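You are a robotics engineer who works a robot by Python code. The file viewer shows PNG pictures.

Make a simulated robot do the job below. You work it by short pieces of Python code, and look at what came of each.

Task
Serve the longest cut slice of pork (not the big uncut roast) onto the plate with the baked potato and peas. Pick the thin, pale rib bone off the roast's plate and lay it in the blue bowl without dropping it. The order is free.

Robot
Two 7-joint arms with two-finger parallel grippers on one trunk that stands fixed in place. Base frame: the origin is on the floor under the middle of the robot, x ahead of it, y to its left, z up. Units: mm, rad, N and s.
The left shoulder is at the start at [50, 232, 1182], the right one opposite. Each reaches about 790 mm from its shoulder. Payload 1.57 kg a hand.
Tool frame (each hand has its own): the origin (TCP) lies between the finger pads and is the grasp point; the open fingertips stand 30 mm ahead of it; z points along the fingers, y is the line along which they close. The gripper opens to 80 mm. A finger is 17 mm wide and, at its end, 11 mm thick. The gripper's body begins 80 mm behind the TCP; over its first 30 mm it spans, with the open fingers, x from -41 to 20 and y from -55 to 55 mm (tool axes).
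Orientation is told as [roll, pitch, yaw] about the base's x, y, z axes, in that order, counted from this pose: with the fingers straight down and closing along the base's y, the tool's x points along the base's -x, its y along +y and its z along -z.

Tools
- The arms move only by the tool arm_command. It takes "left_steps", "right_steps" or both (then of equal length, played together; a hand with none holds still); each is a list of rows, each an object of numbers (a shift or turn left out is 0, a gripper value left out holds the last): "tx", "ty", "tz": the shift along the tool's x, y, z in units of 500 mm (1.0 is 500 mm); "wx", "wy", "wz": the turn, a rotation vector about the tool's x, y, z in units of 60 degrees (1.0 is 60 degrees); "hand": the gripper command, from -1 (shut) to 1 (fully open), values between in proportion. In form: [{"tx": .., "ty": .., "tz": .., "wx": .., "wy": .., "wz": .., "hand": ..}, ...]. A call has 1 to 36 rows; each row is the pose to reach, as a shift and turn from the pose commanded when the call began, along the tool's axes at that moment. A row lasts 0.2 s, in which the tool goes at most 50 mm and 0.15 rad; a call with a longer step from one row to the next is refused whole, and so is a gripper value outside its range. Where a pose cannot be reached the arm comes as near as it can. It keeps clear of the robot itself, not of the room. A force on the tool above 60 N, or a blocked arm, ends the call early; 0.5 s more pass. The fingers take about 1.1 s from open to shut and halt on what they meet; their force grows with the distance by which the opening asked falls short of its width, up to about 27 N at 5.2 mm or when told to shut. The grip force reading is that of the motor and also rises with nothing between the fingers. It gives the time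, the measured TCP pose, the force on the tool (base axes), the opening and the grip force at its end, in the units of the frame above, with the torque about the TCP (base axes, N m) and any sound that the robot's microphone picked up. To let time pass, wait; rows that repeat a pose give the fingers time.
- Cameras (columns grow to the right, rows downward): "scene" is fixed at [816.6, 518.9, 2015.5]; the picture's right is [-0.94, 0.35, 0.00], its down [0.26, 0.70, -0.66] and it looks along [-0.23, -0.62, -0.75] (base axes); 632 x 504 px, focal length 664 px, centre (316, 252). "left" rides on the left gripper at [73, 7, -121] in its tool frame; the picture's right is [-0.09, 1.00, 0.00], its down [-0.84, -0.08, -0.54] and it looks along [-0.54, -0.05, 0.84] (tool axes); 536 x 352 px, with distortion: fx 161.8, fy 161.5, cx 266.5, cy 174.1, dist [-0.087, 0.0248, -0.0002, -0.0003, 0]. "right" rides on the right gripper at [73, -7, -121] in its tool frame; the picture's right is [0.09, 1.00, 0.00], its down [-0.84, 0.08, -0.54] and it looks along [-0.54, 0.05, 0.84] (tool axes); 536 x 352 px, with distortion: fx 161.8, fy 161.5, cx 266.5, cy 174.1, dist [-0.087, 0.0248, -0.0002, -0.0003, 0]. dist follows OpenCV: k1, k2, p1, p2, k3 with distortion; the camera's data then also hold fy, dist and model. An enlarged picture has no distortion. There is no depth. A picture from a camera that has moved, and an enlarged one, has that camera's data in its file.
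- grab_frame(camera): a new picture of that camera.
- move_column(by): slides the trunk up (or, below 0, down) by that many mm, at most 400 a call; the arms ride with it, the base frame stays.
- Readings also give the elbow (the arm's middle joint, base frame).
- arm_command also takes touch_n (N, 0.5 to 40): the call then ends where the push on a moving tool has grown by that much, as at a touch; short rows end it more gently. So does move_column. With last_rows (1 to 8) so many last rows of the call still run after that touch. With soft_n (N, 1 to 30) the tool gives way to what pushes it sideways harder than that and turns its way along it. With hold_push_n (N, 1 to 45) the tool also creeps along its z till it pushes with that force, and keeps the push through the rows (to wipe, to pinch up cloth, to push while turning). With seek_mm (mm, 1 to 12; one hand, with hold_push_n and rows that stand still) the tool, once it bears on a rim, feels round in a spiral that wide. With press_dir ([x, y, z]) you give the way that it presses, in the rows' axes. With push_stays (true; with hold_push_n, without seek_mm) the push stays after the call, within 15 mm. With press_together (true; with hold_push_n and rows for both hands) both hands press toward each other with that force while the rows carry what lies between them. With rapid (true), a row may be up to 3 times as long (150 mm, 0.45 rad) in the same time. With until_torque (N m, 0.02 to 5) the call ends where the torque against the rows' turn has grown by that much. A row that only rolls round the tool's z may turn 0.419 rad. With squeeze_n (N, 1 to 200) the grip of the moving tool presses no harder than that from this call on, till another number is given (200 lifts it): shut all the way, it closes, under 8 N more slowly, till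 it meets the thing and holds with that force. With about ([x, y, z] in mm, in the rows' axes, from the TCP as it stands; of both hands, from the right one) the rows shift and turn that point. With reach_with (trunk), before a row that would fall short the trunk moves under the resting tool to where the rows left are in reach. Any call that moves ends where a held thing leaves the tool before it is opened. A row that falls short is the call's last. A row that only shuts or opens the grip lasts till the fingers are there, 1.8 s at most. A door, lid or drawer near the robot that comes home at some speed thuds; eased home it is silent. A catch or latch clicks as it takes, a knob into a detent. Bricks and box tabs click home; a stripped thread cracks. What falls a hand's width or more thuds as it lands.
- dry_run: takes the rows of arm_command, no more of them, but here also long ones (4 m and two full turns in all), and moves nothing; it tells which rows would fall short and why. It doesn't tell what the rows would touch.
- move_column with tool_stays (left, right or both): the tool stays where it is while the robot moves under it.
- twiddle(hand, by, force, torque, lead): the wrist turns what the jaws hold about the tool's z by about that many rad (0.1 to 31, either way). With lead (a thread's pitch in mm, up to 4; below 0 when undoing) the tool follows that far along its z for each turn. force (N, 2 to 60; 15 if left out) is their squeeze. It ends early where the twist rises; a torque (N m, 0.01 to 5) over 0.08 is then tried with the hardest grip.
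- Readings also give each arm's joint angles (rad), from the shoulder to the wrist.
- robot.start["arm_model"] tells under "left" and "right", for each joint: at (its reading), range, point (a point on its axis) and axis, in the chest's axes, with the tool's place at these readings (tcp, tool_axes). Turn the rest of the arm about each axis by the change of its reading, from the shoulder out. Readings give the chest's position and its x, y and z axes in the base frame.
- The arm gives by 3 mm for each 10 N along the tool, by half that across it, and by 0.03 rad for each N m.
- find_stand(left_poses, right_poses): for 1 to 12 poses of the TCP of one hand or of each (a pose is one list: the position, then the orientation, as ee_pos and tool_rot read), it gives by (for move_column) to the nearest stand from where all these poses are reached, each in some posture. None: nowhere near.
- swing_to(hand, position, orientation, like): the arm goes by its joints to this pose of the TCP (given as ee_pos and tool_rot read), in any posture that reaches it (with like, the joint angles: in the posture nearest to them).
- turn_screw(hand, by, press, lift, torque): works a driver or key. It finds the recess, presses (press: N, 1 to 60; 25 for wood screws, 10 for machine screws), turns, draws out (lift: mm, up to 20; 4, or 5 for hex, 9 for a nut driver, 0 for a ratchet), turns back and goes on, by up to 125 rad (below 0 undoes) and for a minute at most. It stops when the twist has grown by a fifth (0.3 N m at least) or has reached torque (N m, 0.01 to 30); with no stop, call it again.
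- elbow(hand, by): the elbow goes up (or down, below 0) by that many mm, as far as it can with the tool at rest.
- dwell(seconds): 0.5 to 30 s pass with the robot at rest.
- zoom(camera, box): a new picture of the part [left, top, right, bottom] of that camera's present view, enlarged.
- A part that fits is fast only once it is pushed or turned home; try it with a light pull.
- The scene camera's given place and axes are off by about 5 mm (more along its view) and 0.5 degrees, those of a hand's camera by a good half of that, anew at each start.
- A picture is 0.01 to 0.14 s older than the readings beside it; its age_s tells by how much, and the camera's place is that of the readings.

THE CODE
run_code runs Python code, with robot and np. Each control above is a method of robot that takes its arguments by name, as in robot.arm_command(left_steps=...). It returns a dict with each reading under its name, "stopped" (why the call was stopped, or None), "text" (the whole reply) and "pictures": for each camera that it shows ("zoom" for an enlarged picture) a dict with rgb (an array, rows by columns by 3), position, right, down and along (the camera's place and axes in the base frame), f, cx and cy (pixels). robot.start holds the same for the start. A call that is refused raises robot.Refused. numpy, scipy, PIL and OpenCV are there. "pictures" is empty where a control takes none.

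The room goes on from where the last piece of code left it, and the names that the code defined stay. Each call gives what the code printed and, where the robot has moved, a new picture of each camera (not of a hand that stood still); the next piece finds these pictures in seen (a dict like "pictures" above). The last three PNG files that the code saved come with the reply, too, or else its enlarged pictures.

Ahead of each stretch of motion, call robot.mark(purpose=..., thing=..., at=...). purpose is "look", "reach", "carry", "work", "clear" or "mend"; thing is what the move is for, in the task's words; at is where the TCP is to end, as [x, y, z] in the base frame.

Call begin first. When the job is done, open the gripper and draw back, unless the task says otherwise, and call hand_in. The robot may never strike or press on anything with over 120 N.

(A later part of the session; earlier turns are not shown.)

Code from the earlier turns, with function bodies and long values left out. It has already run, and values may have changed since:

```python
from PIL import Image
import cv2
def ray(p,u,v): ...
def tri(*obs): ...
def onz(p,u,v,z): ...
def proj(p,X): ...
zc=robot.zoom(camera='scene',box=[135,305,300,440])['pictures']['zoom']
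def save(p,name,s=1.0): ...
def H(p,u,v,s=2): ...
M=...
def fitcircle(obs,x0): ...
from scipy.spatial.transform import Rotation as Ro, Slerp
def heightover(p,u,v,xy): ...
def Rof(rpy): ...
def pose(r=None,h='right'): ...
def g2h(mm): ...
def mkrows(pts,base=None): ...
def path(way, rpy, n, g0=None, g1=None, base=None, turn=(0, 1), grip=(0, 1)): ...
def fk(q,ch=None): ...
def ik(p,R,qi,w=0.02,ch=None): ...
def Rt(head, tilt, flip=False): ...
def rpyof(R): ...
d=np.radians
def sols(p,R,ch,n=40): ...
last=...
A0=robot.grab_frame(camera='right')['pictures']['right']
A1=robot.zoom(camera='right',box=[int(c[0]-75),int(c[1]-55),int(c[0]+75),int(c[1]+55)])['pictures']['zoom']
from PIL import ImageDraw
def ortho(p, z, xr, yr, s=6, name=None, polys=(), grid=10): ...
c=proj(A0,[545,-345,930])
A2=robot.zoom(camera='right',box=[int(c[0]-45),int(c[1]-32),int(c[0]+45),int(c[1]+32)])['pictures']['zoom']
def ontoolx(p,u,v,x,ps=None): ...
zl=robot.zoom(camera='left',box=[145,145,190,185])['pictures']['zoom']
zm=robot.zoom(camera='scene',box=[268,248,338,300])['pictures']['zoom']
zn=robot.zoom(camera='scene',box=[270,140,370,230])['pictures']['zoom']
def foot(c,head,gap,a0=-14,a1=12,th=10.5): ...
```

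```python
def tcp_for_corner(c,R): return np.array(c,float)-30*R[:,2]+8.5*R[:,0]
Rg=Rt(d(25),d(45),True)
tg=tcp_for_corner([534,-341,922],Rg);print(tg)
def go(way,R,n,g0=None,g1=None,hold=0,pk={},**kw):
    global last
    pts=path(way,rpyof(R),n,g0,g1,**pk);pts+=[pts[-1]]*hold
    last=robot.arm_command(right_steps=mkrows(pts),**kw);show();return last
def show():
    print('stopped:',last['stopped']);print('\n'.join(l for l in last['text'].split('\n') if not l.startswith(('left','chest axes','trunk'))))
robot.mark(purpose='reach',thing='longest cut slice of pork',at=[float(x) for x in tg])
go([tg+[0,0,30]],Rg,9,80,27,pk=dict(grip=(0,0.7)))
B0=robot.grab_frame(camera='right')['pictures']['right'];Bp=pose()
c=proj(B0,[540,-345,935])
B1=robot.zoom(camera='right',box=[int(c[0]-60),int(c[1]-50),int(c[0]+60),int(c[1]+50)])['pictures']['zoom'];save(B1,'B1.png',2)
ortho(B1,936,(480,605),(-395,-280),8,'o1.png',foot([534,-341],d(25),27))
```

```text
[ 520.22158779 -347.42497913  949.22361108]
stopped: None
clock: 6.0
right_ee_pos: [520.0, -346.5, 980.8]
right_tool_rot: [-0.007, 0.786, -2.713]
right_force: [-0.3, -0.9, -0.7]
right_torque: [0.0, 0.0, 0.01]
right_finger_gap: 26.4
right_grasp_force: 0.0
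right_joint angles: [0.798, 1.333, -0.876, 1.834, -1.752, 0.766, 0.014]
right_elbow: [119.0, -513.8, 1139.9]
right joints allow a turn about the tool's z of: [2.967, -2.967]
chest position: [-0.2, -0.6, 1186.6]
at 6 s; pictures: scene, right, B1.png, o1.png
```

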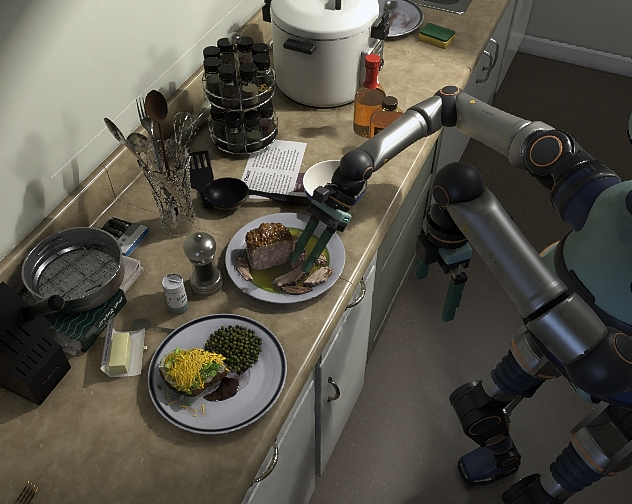

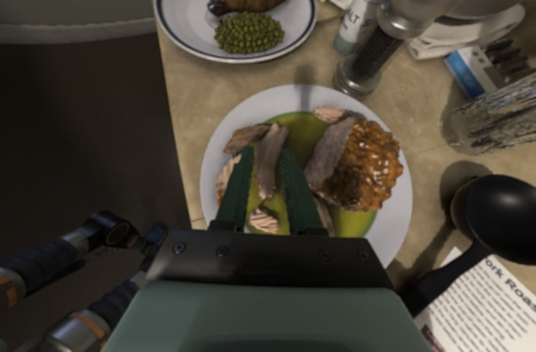

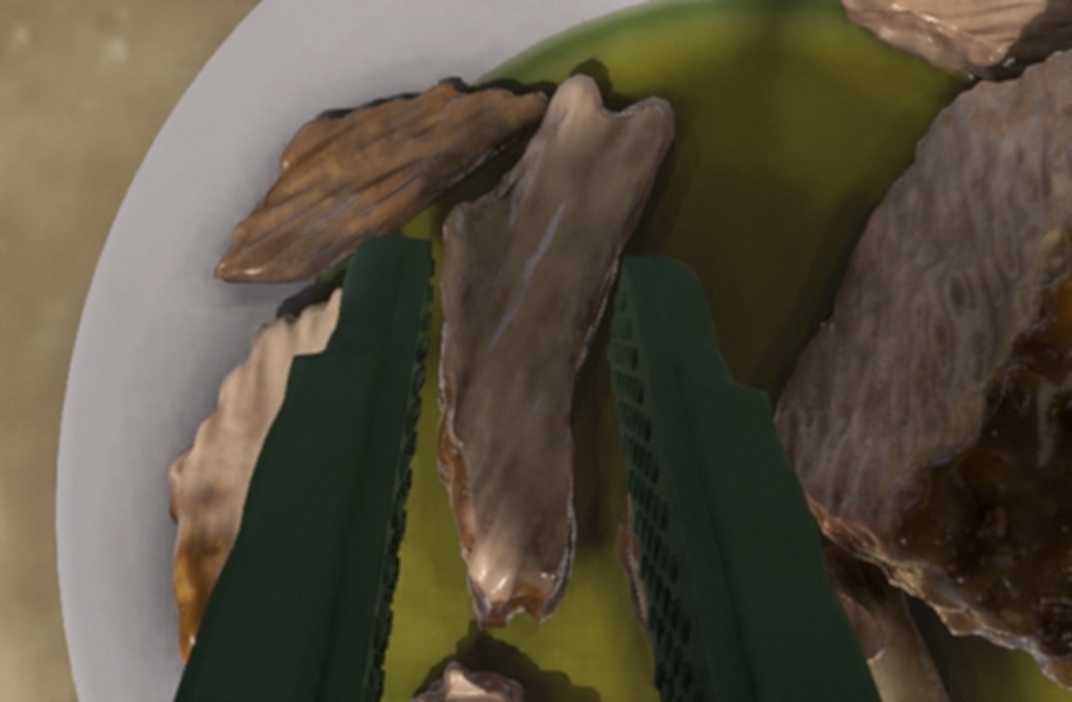

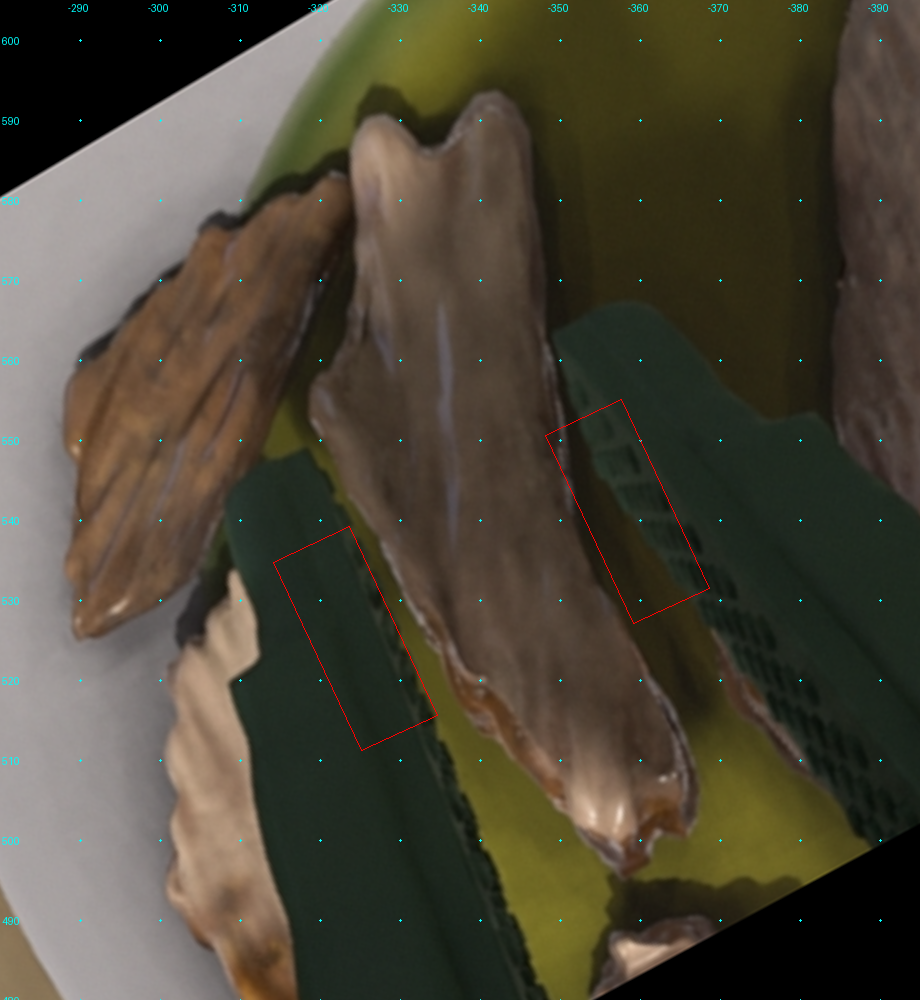

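```python
for q in [(430,242),(400,236),(362,245),(340,295),(622,258),(665,257),(695,275),(715,330)]: print(q,ontoolx(*H(B1,*q),8.5))
print(ontoolx(*H(B1,609,345),-8.5),ontoolx(*H(B1,432,330),-8.5))
ft=foot([531.5,-343],d(24),26.4,-15,12,10)
a=ortho(B1,935,(490,580),(-385,-300),8,None,ft);b=ortho(A2,934,(490,580),(-385,-300),8,None,ft)
im=Image.new('RGB',(a.width*2,a.height));im.paste(a,(0,0));im.paste(b,(a.width,0));im.save('o1.png')
for k,(a,b) in {'B1':((657,100),(592,130)),'B2':((580,77),(520,127)),'brown':((217,272),(241,360)),'near':((493,627),(517,615))}.items(): print(k,tri(H(B1,*a),H(A2,*b)))
```

```text
(430, 242) [  8.5 -11.8  27.6]
(400, 236) [  8.5 -16.3  28.8]
(362, 245) [  8.5 -21.2  24.6]
(340, 295) [  8.5 -22.1   8.4]
(622, 258) [ 8.5 16.  27.7]
(665, 257) [ 8.5 22.4 29.3]
(695, 275) [ 8.5 26.1 23.8]
(715, 330) [ 8.5 26.5  7.1]
[-8.5 16.7 32.7] [ -8.5 -11.1  32.9]
B1 (array([ 594.8, -340. ,  932.7]), [0.1, 0.1])
B2 (array([ 589. , -326.1,  937.1]), [0.4, 0.4])
brown (array([ 525.1, -289.7,  937.1]), [0.8, 0.8])
near (array([ 494.8, -358.2,  958.7]), [1.1, 1.1])
at 6 s; pictures: o1.png
```

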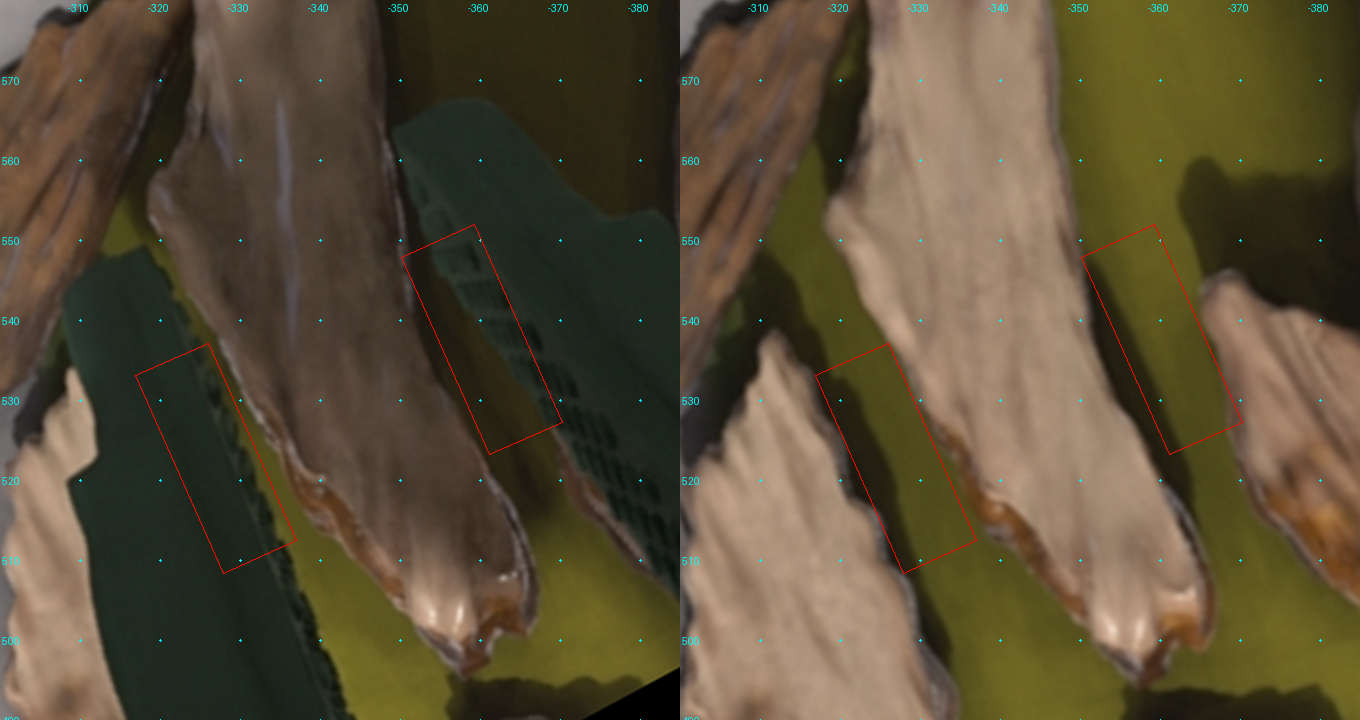

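```python
pT,RT=pose()
print(RT.T@(B1['position']-pT),RT.T@B1['along'],RT.T@B1['right'],B1['age_s'],B0['age_s'])
pA,RA=np.array([522.2,-346.9,1149.4]),Rof([0.007,0.787,-2.875])
print(RA.T@(A1['position']-pA),RA.T@A1['along'],RA.T@A1['right'])
B2=robot.zoom(camera='right',box=[232,135,302,180])['pictures']['zoom'];save(B2,'B2.png',2)
print(RT.T@(B2['position']-pT))
zo=robot.zoom(camera='left',box=[125,130,195,195])['pictures']['zoom'];save(zo,'zo.png',2)
print(RT.round(3))
```

```text
[  72.98220186   -5.11629173 -120.76101097] [-0.54004173  0.04987383  0.8400832 ] [ 9.08102568e-02  9.95872770e-01 -8.13864747e-04] 0.09 0.09
[  72.72694655   -6.73972632 -121.43149235] [-0.53991405  0.05028912  0.84022326] [ 9.17804974e-02  9.95747063e-01 -6.75338503e-04]
[  72.98220186   -5.11629173 -120.76101097]
[[ 0.643  0.42   0.641]
 [ 0.294 -0.907  0.3  ]
 [ 0.708 -0.005 -0.707]]
at 6 s; pictures: B2.png, zo.png
```

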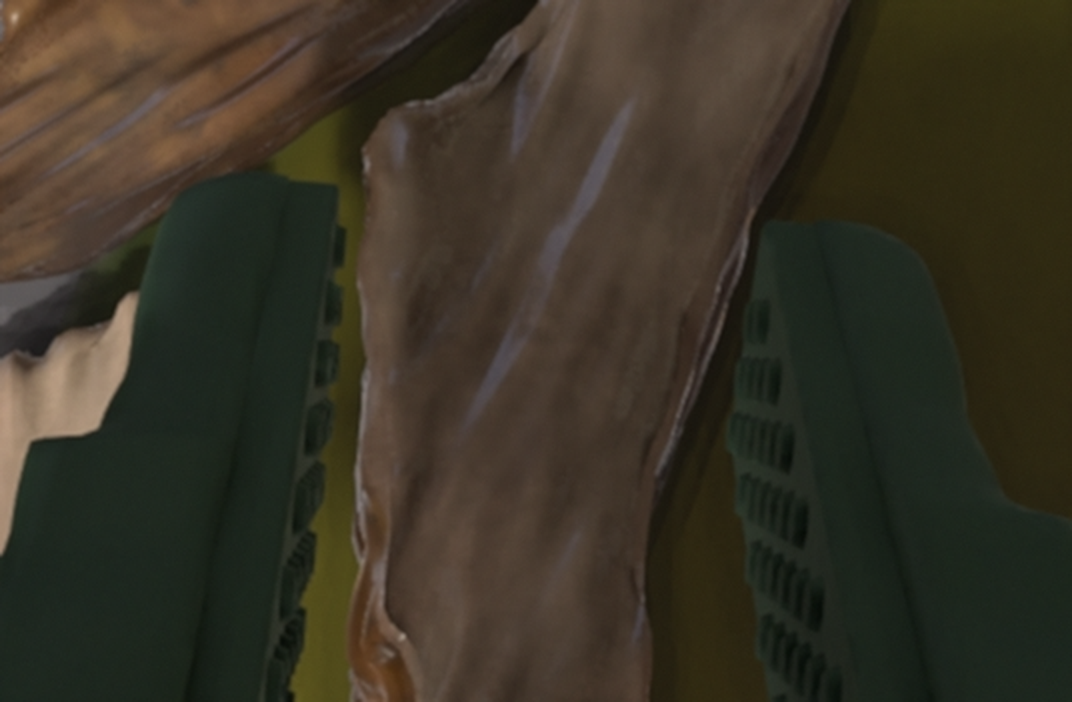

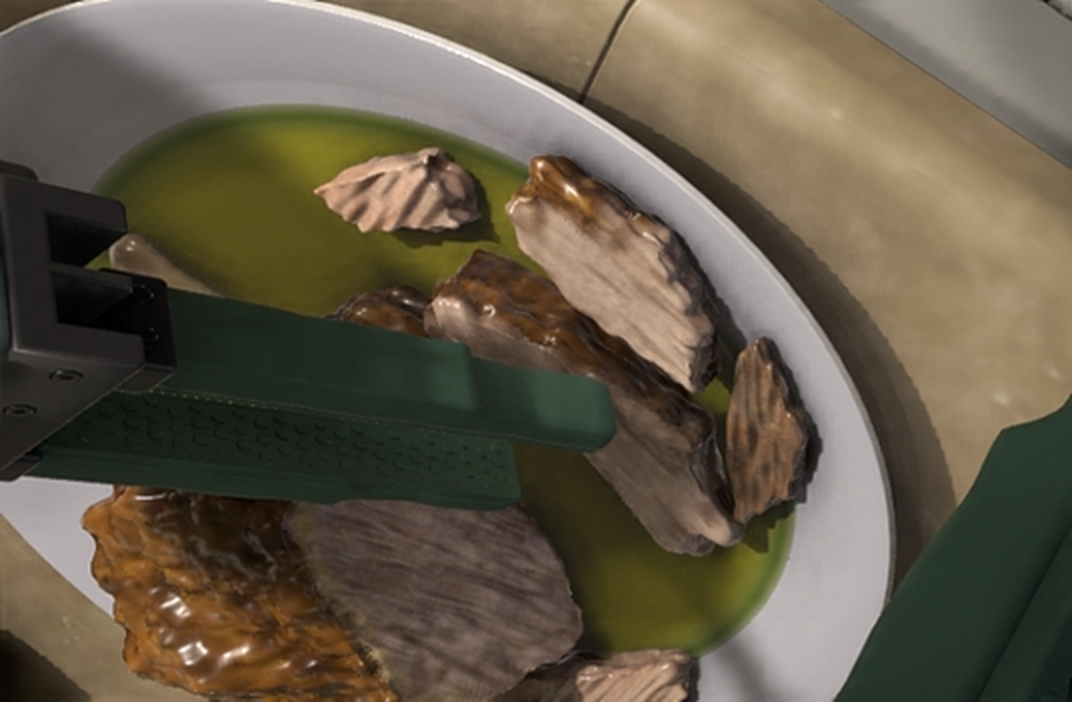

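```python
CAMT=np.array([73,-6.8,-121.2])
Cc=np.array([RA.T@A1['right'],RA.T@A1['down'],RA.T@A1['along']]).T
def campose(p=None):
    p=p or robot.grab_frame(camera='right')['pictures']['right']
    R=Ro.from_matrix(np.array([p['right'],p['down'],p['along']]).T@np.linalg.inv(Cc)).as_matrix()
    return p['position']-R@CAMT,R
def go(way,R,n,g0=None,g1=None,hold=0,pk={},**kw):
    global last
    b=campose()
    pts=path(way,rpyof(R),n,g0,g1,base=b,**pk);pts+=[pts[-1]]*hold
    last=robot.arm_command(right_steps=mkrows(pts,b),**kw);show();print('cam TCP',campose()[0].round(1));return last
print(campose()[0])
Rg=Rt(d(24.5),d(45),True)
tg=tcp_for_corner([532,-342.5,922.5],Rg);print(tg)
robot.mark(purpose='reach',thing='longest cut slice of pork',at=[float(x) for x in tg])
go([tg+[0,0,22],tg+[0,0,18],tg],Rg,7,pk=dict(turn=(0,0.4)),touch_n=4)
C1=robot.zoom(camera='right',box=[212,115,322,205])['pictures']['zoom'];save(C1,'C1.png',2)
zo=robot.zoom(camera='left',box=[135,140,195,190])['pictures']['zoom'];save(zo,'zo.png',2)
zp=robot.zoom(camera='scene',box=[268,240,338,300])['pictures']['zoom'];save(zp,'zp.png',2)
```

```text
[ 520.92078506 -347.86945056  980.45715029]
[ 518.16604462 -348.80449669  949.72361108]
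stopped: stopped in row 7 (right hand): the force on the tool changed by as much as was asked; the commanded pose now lies on the row's line, as far along as the tool got
clock: 8.1
right_ee_pos: [516.4, -349.1, 957.6]
right_tool_rot: [0.0, 0.791, -2.713]
right_force: [1.0, -1.4, 3.0]
right_torque: [0.05, 0.01, 0.0]
right_finger_gap: 26.7
right_grasp_force: 0.0
right_joint angles: [0.747, 1.332, -0.897, 1.829, -1.791, 0.695, 0.021]
right_elbow: [116.0, -514.6, 1136.3]
right joints allow a turn about the tool's z of: [2.967, -2.967]
chest position: [-0.4, -0.5, 1186.6]
stopped in row 7 (right hand): the force on the tool changed by as much as was asked; the commanded pose now lies on the row's line, as far along as the tool got
cam TCP [ 516.6 -348.6  958.7]
at 11 s; pictures: scene, right, C1.png, zo.png, zp.png
```

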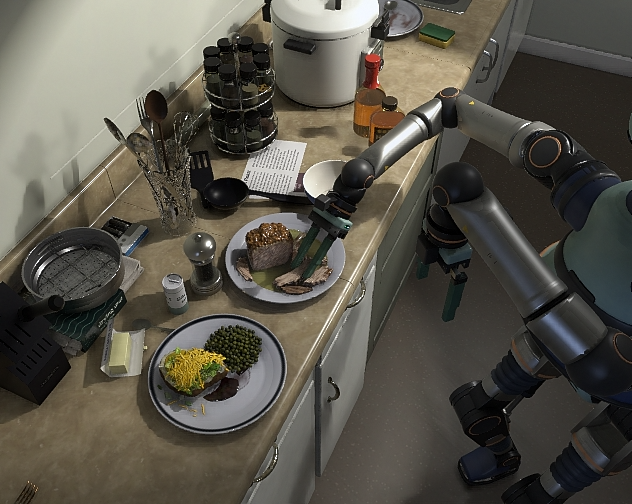

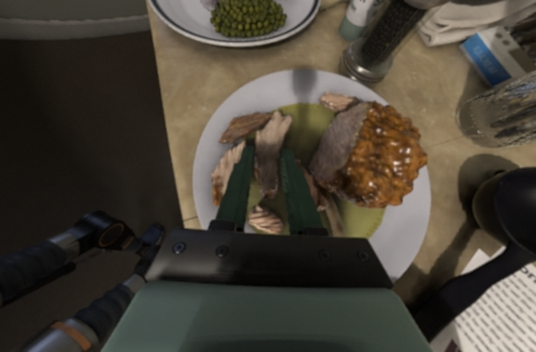

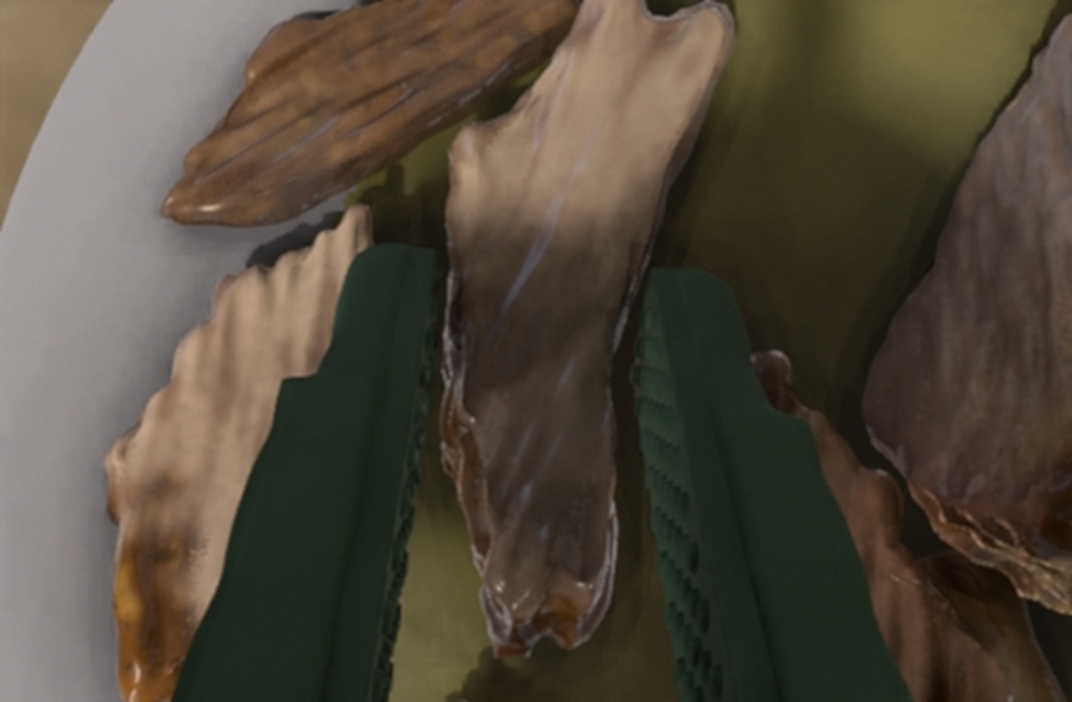

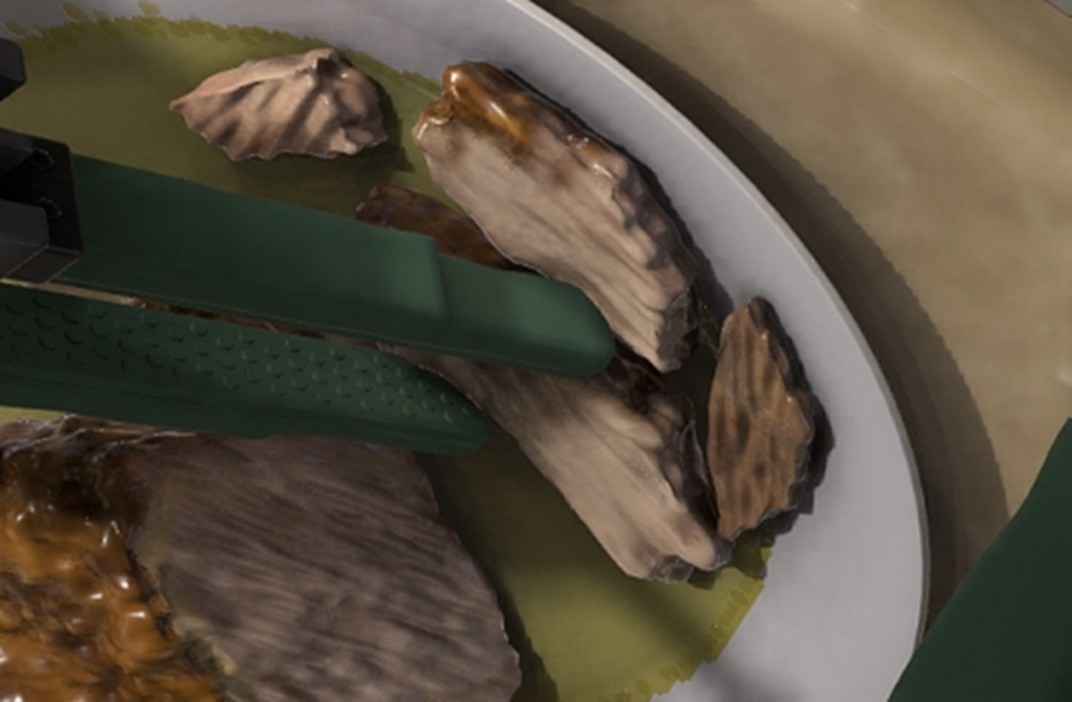

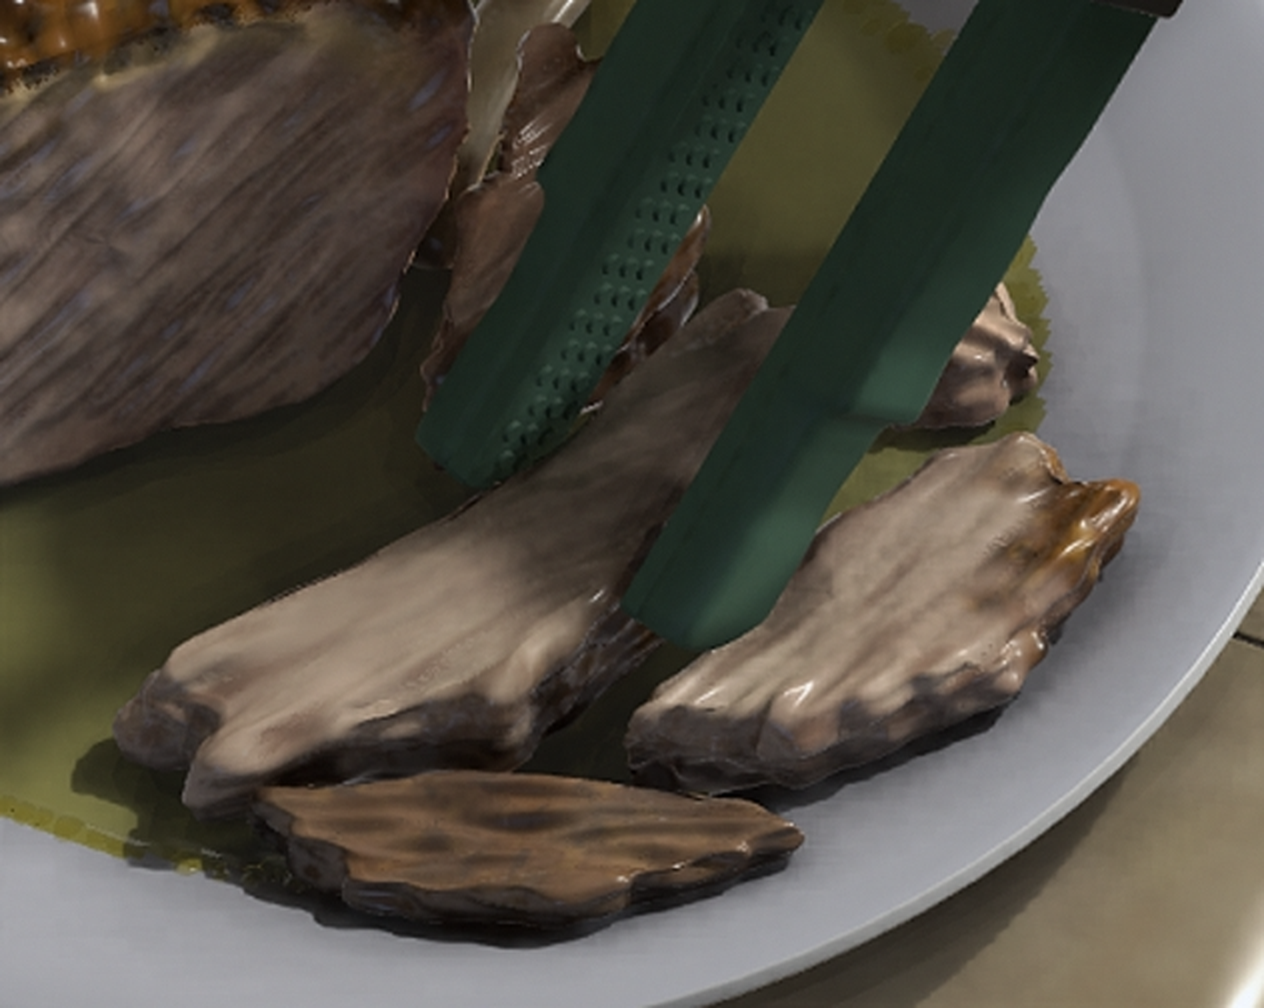

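```python
b=campose();p,R=b
rt=R[:,1]*np.array([1,1,0]);rt/=np.linalg.norm(rt)
pts=[(p+rt*1.6+[0,0,0.8],R,None),(p+rt*1.8+[0,0,-2],R,None),(p+rt*1.6+[0,0,-5],R,None),(p+rt*1.4+[0,0,-8.5],R,None)]
last=robot.arm_command(right_steps=mkrows(pts,b),touch_n=4);show();print(campose()[0])
C1=robot.zoom(camera='right',box=[212,115,322,205])['pictures']['zoom'];save(C1,'C1.png',2)
zo=robot.zoom(camera='left',box=[135,140,195,190])['pictures']['zoom'];save(zo,'zo.png',2)
zp=robot.zoom(camera='scene',box=[268,240,338,300])['pictures']['zoom'];save(zp,'zp.png',2)
```

```text
stopped: stopped in row 4 (right hand): the force on the tool changed by as much as was asked; the commanded pose now lies on the row's line, as far along as the tool got
clock: 12.2
right_ee_pos: [517.5, -349.6, 954.3]
right_tool_rot: [0.0, 0.789, -2.715]
right_force: [1.2, -1.1, 3.0]
right_torque: [0.06, -0.01, 0.0]
right_finger_gap: 26.5
right_grasp_force: 0.1
right_joint angles: [0.744, 1.326, -0.897, 1.82, -1.789, 0.695, 0.016]
right_elbow: [117.5, -512.1, 1132.4]
right joints allow a turn about the tool's z of: [2.967, -2.967]
chest position: [-0.4, -0.5, 1186.6]
stopped in row 4 (right hand): the force on the tool changed by as much as was asked; the commanded pose now lies on the row's line, as far along as the tool got
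[ 519.05977701 -349.01501475  955.7867293 ]
at 13 s; pictures: scene, C1.png, zo.png, zp.png
```

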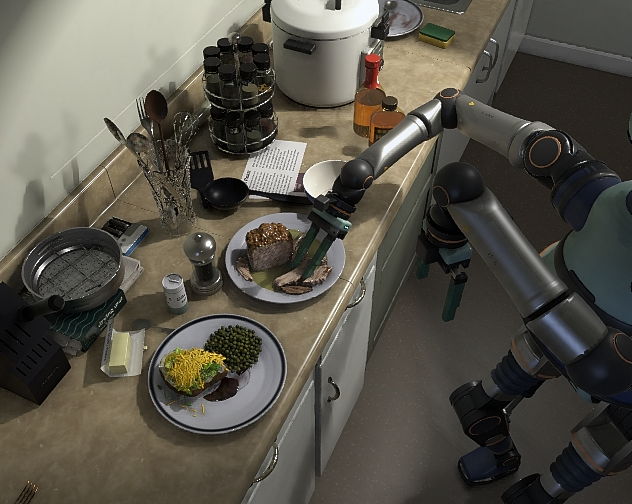

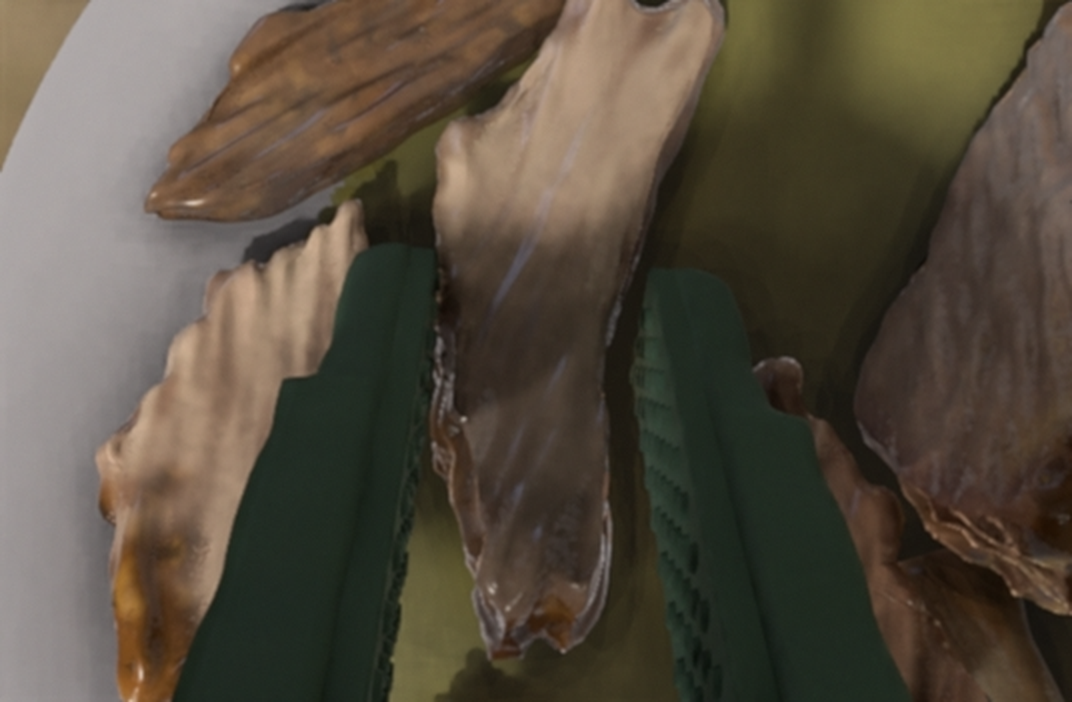

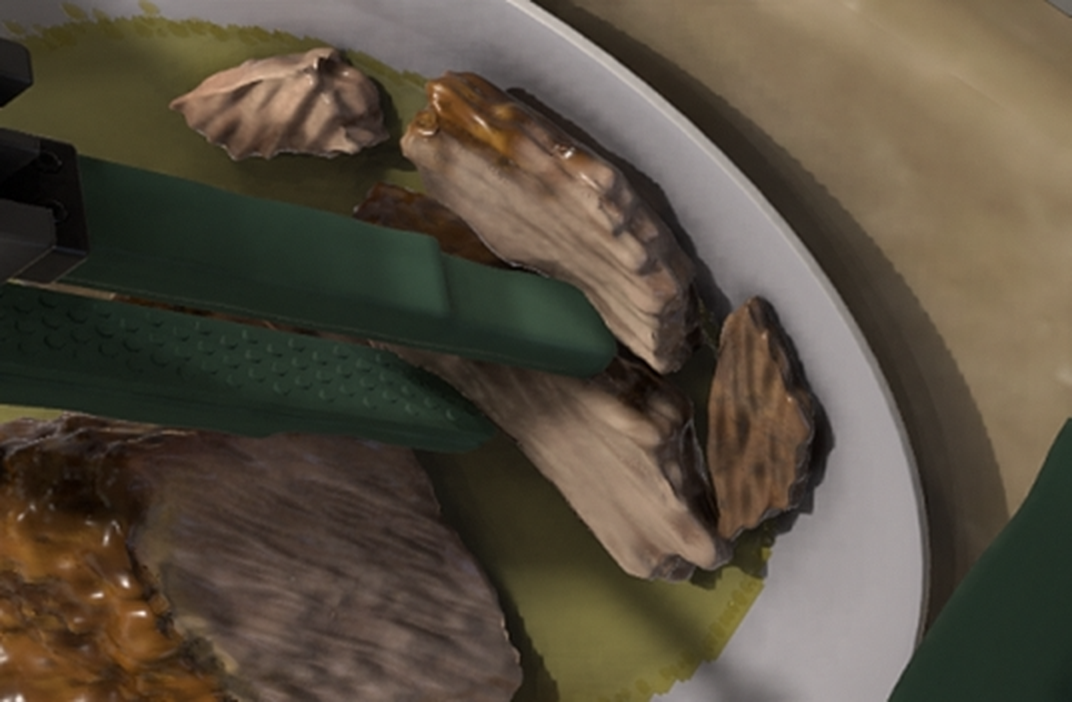

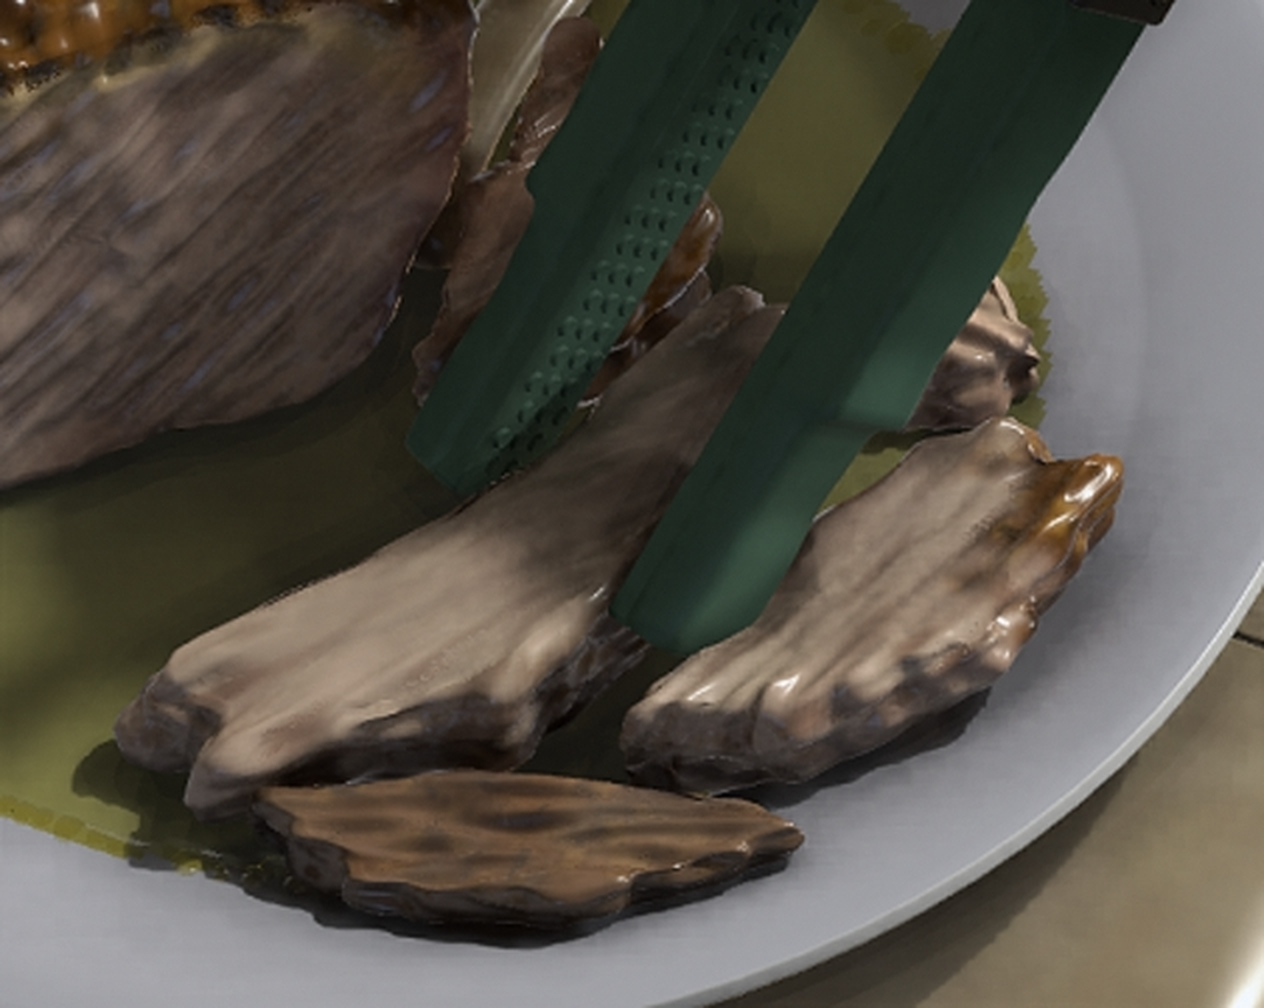

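```python
b=campose();p,R=b
pts=[(p+rt*0.8+[0,0,0.3],R,0)]*6
last=robot.arm_command(right_steps=mkrows(pts,b),squeeze_n=12);show()
G0=campose();print(G0[0])
C2=robot.zoom(camera='right',box=[212,95,322,205])['pictures']['zoom'];save(C2,'C2.png',2)
if 15<last['right_finger_gap']<27:
    robot.mark(purpose='carry',thing='longest cut slice of pork',at=[700,-116,950])
    go([G0[0]+[0,0,45]],G0[1],6)
    C3=robot.zoom(camera='right',box=[212,95,322,205])['pictures']['zoom'];save(C3,'C3.png',2)
    zp=robot.zoom(camera='scene',box=[258,225,343,300])['pictures']['zoom'];save(zp,'zp.png',2)
```

```text
stopped: None
clock: 15.0
right_ee_pos: [517.0, -349.8, 954.2]
right_tool_rot: [0.0, 0.789, -2.712]
right_force: [0.0, -1.0, 4.6]
right_mean force: [0.06, -0.83, 3.56]
right_torque: [0.04, -0.06, 0.0]
right_finger_gap: 19.4
right_grasp_force: 9.9
right_joint angles: [0.742, 1.328, -0.895, 1.82, -1.782, 0.693, 0.007]
right_elbow: [114.5, -514.8, 1134.7]
right joints allow a turn about the tool's z of: [2.967, -2.967]
chest position: [-0.5, -0.5, 1186.7]
[ 516.53006675 -350.41223104  955.77950636]
stopped: None
clock: 17.3
right_ee_pos: [517.4, -349.1, 1000.0]
right_tool_rot: [-0.002, 0.784, -2.708]
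right_force: [-0.2, 0.6, -0.8]
right_torque: [0.03, 0.0, -0.01]
right_finger_gap: 19.0
right_grasp_force: 9.9
right_joint angles: [0.819, 1.347, -0.843, 1.852, -1.731, 0.817, 0.016]
right_elbow: [117.4, -514.1, 1141.5]
right joints allow a turn about the tool's z of: [2.967, -2.967]
chest position: [-0.1, -0.6, 1186.6]
cam TCP [ 516.9 -349.   999.3]
at 19 s; pictures: scene, right, C2.png, C3.png, zp.png
```

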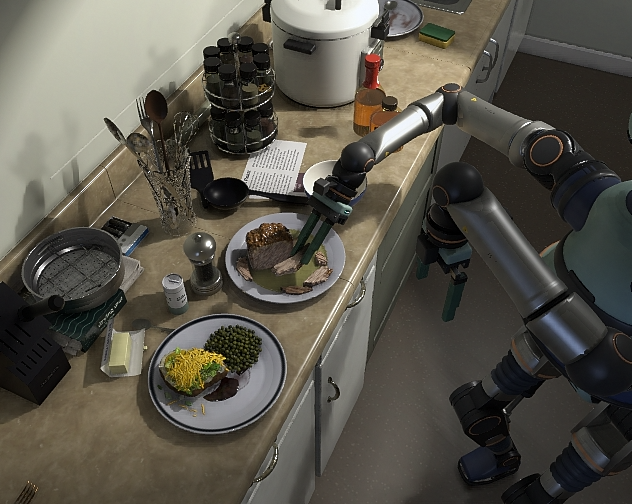

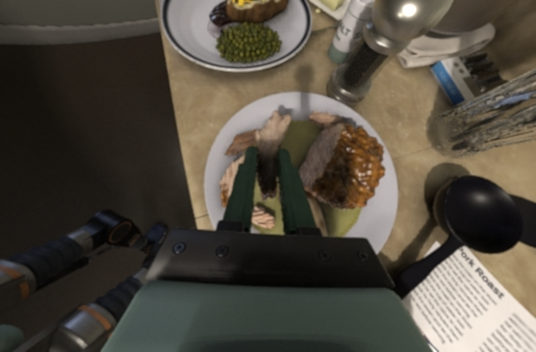

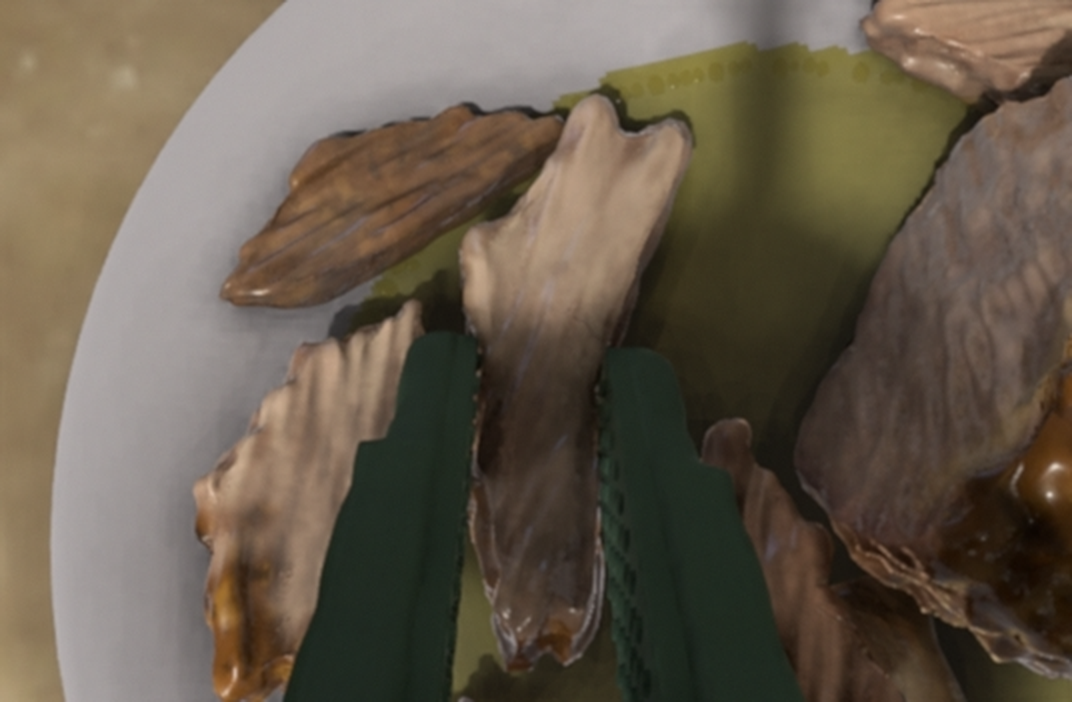

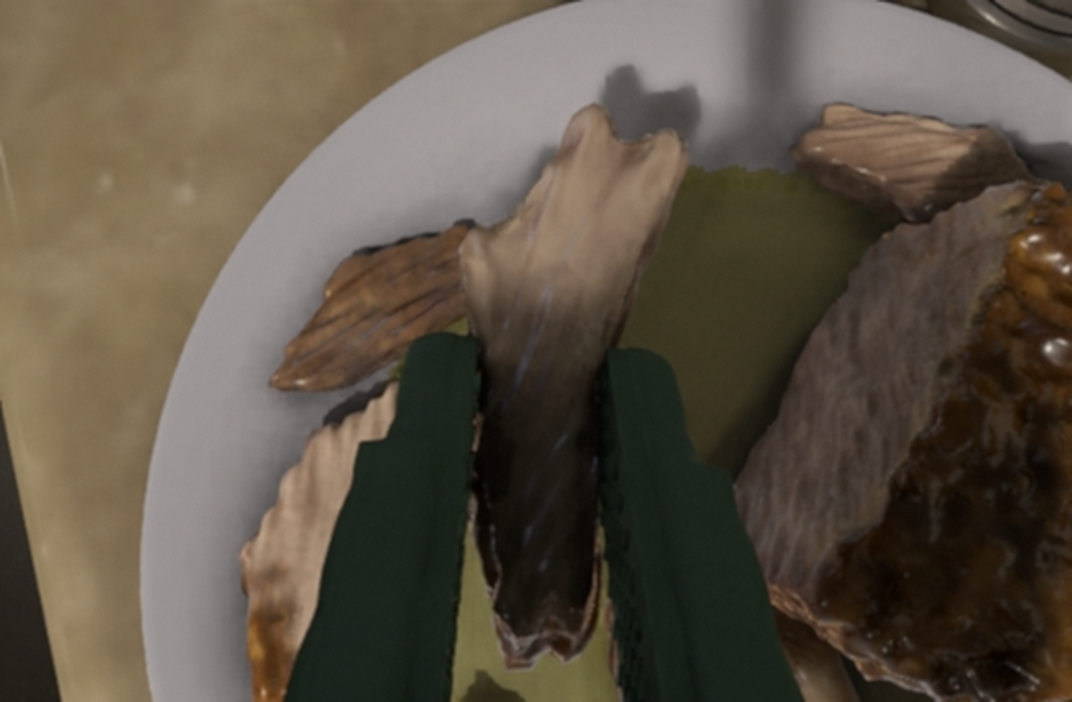

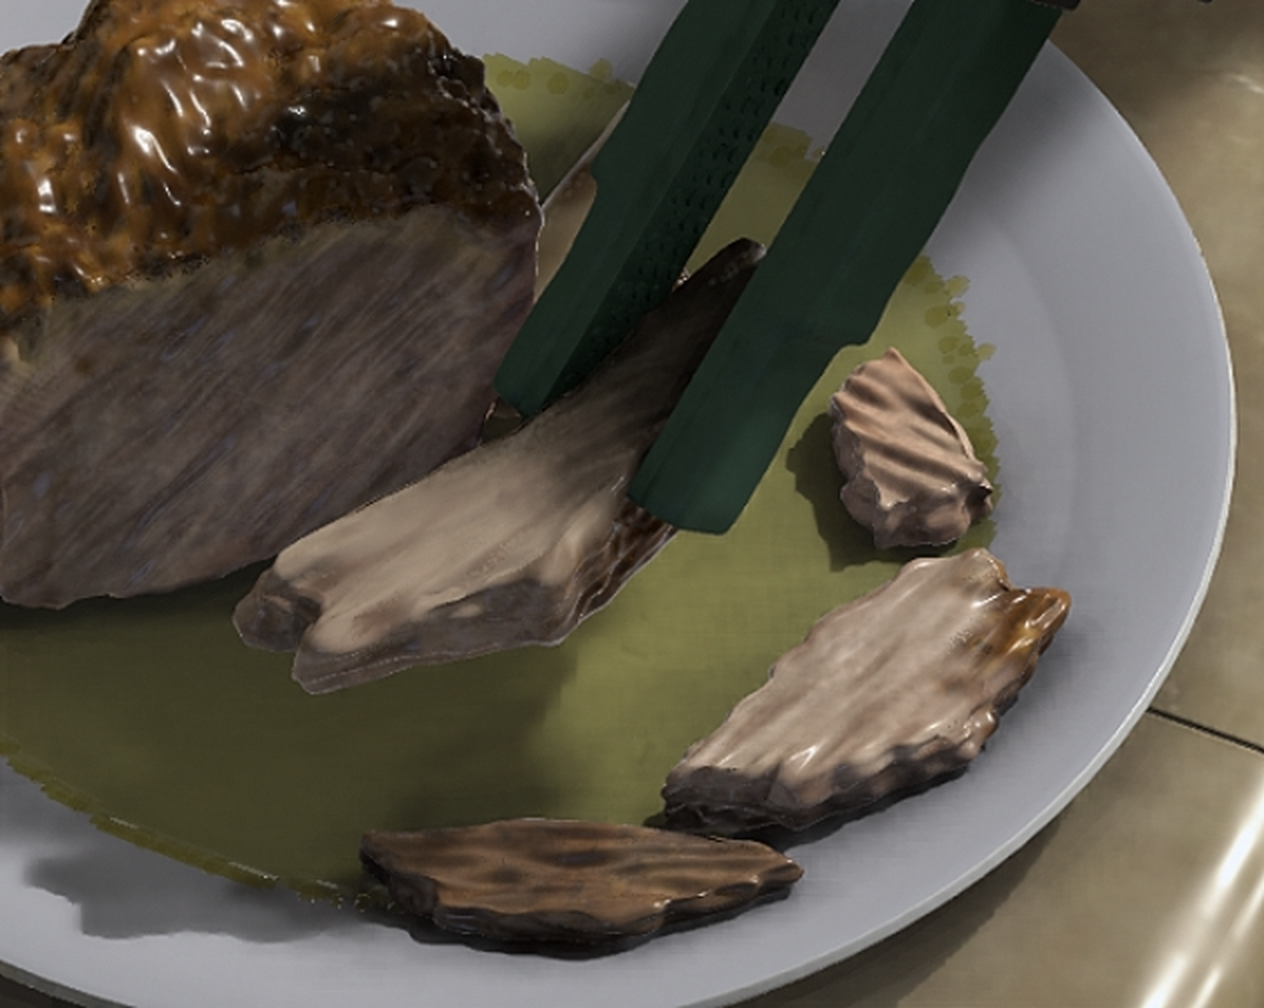

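```python
outl=np.array([(590,-326),(586,-334),(593,-342),(570,-348),(540,-352),(520,-362),(501,-367),(495,-358),(503,-349),(530,-331),(553,-319),(565,-325)],float)
hg=d(24.5);Rz2=lambda a:np.array([[np.cos(a),-np.sin(a)],[np.sin(a),np.cos(a)]])
loc=(outl-G0[0][:2])@Rz2(hg)
hp=d(37);tp=np.array([698,-117.])
O=loc@Rz2(hp).T+tp
fo=foot(tp+15*np.array([np.cos(hp),np.sin(hp)]),hp,32,-20,12)
zg2=robot.zoom(camera='left',box=[205,178,285,235])['pictures']['zoom']
a=ortho(zg2,920,(620,860),(-280,-30),3,None,[(O,'lime')]+fo,20);b=ortho(zc,920,(620,860),(-280,-30),3,None,[(O,'lime')]+fo,20)
im=Image.new('RGB',(a.width*2,a.height));im.paste(a,(0,0));im.paste(b,(a.width,0));im.save('o1.png')
Rp=Rt(hp,d(45),True)
b=campose()
pts=path([[570,-290,1030],[690,-125,1030],[698,-117,975]],rpyof(Rp),14,base=b)
print(np.array([q[0] for q in pts]).round())
print(robot.dry_run(right_steps=mkrows(pts+[([698,-117,948],Rp,None)],b))['text'])
```

```text
[[ 523. -342. 1003.]
 [ 533. -330. 1007.]
 [ 546. -314. 1011.]
 [ 561. -296. 1015.]
 [ 577. -275. 1018.]
 [ 595. -253. 1020.]
 [ 613. -229. 1020.]
 [ 630. -206. 1019.]
 [ 647. -184. 1016.]
 [ 663. -163. 1011.]
 [ 677. -144. 1004.]
 [ 688. -130.  996.]
 [ 695. -120.  985.]
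 [ 698. -117.  975.]]
every row is in reach
at 19 s; pictures: scene, o1.png
```

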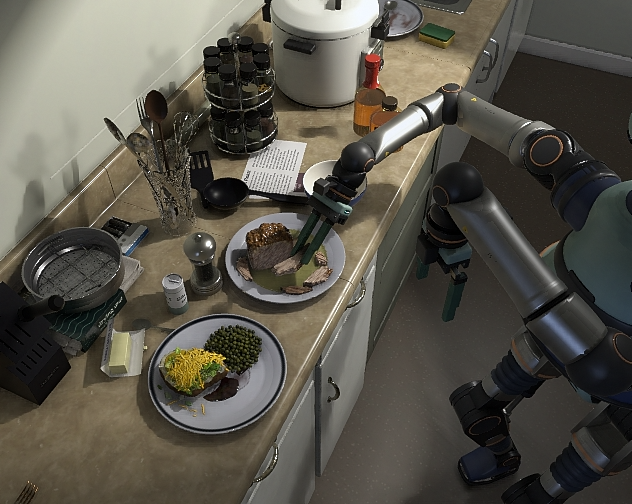

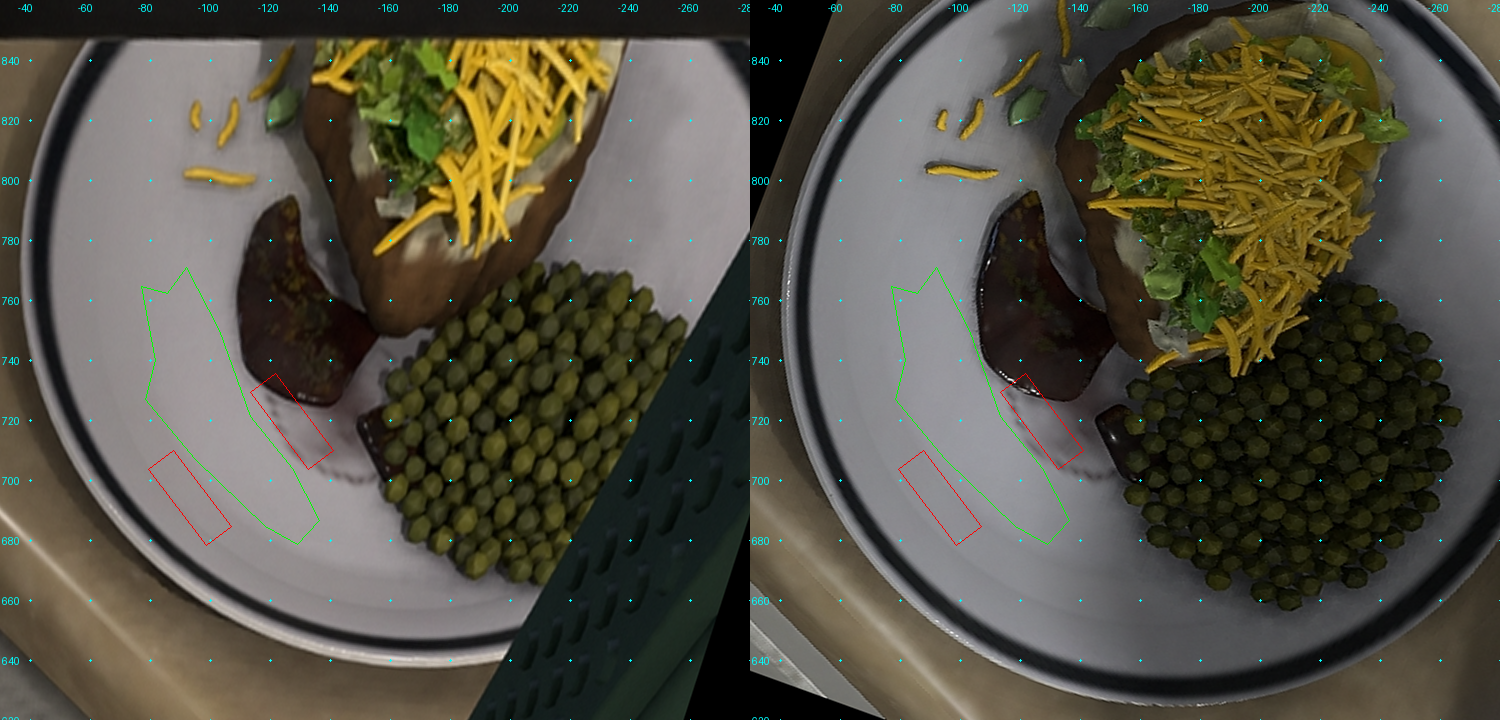

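```python
robot.mark(purpose='carry',thing='longest cut slice of pork',at=[698,-117,954])
go([[560,-270,1035],[685,-112,1035],[698,-117,975]],Rp,15)
D1=robot.zoom(camera='right',box=[192,65,362,215])['pictures']['zoom'];save(D1,'D1.png',2)
zp=robot.zoom(camera='scene',box=[185,330,310,440])['pictures']['zoom'];save(zp,'zp.png',2)
zo=robot.zoom(camera='left',box=[205,165,285,235])['pictures']['zoom'];save(zo,'zo.png',2)
```

```text
stopped: None
clock: 22.5
right_ee_pos: [699.6, -116.3, 975.7]
right_tool_rot: [0.005, 0.784, -2.498]
right_force: [-0.5, 0.6, -0.5]
right_torque: [0.0, 0.02, -0.03]
right_finger_gap: 19.0
right_grasp_force: 10.1
right_joint angles: [1.208, 0.342, -0.991, 0.939, -1.96, 0.935, -0.227]
right_elbow: [316.8, -313.3, 1095.9]
right joints allow a turn about the tool's z of: [3.665, -2.793]
chest position: [-0.1, -0.6, 1186.6]
cam TCP [ 700.  -116.2  976.9]
at 23 s; pictures: scene, right, D1.png, zp.png, zo.png
```

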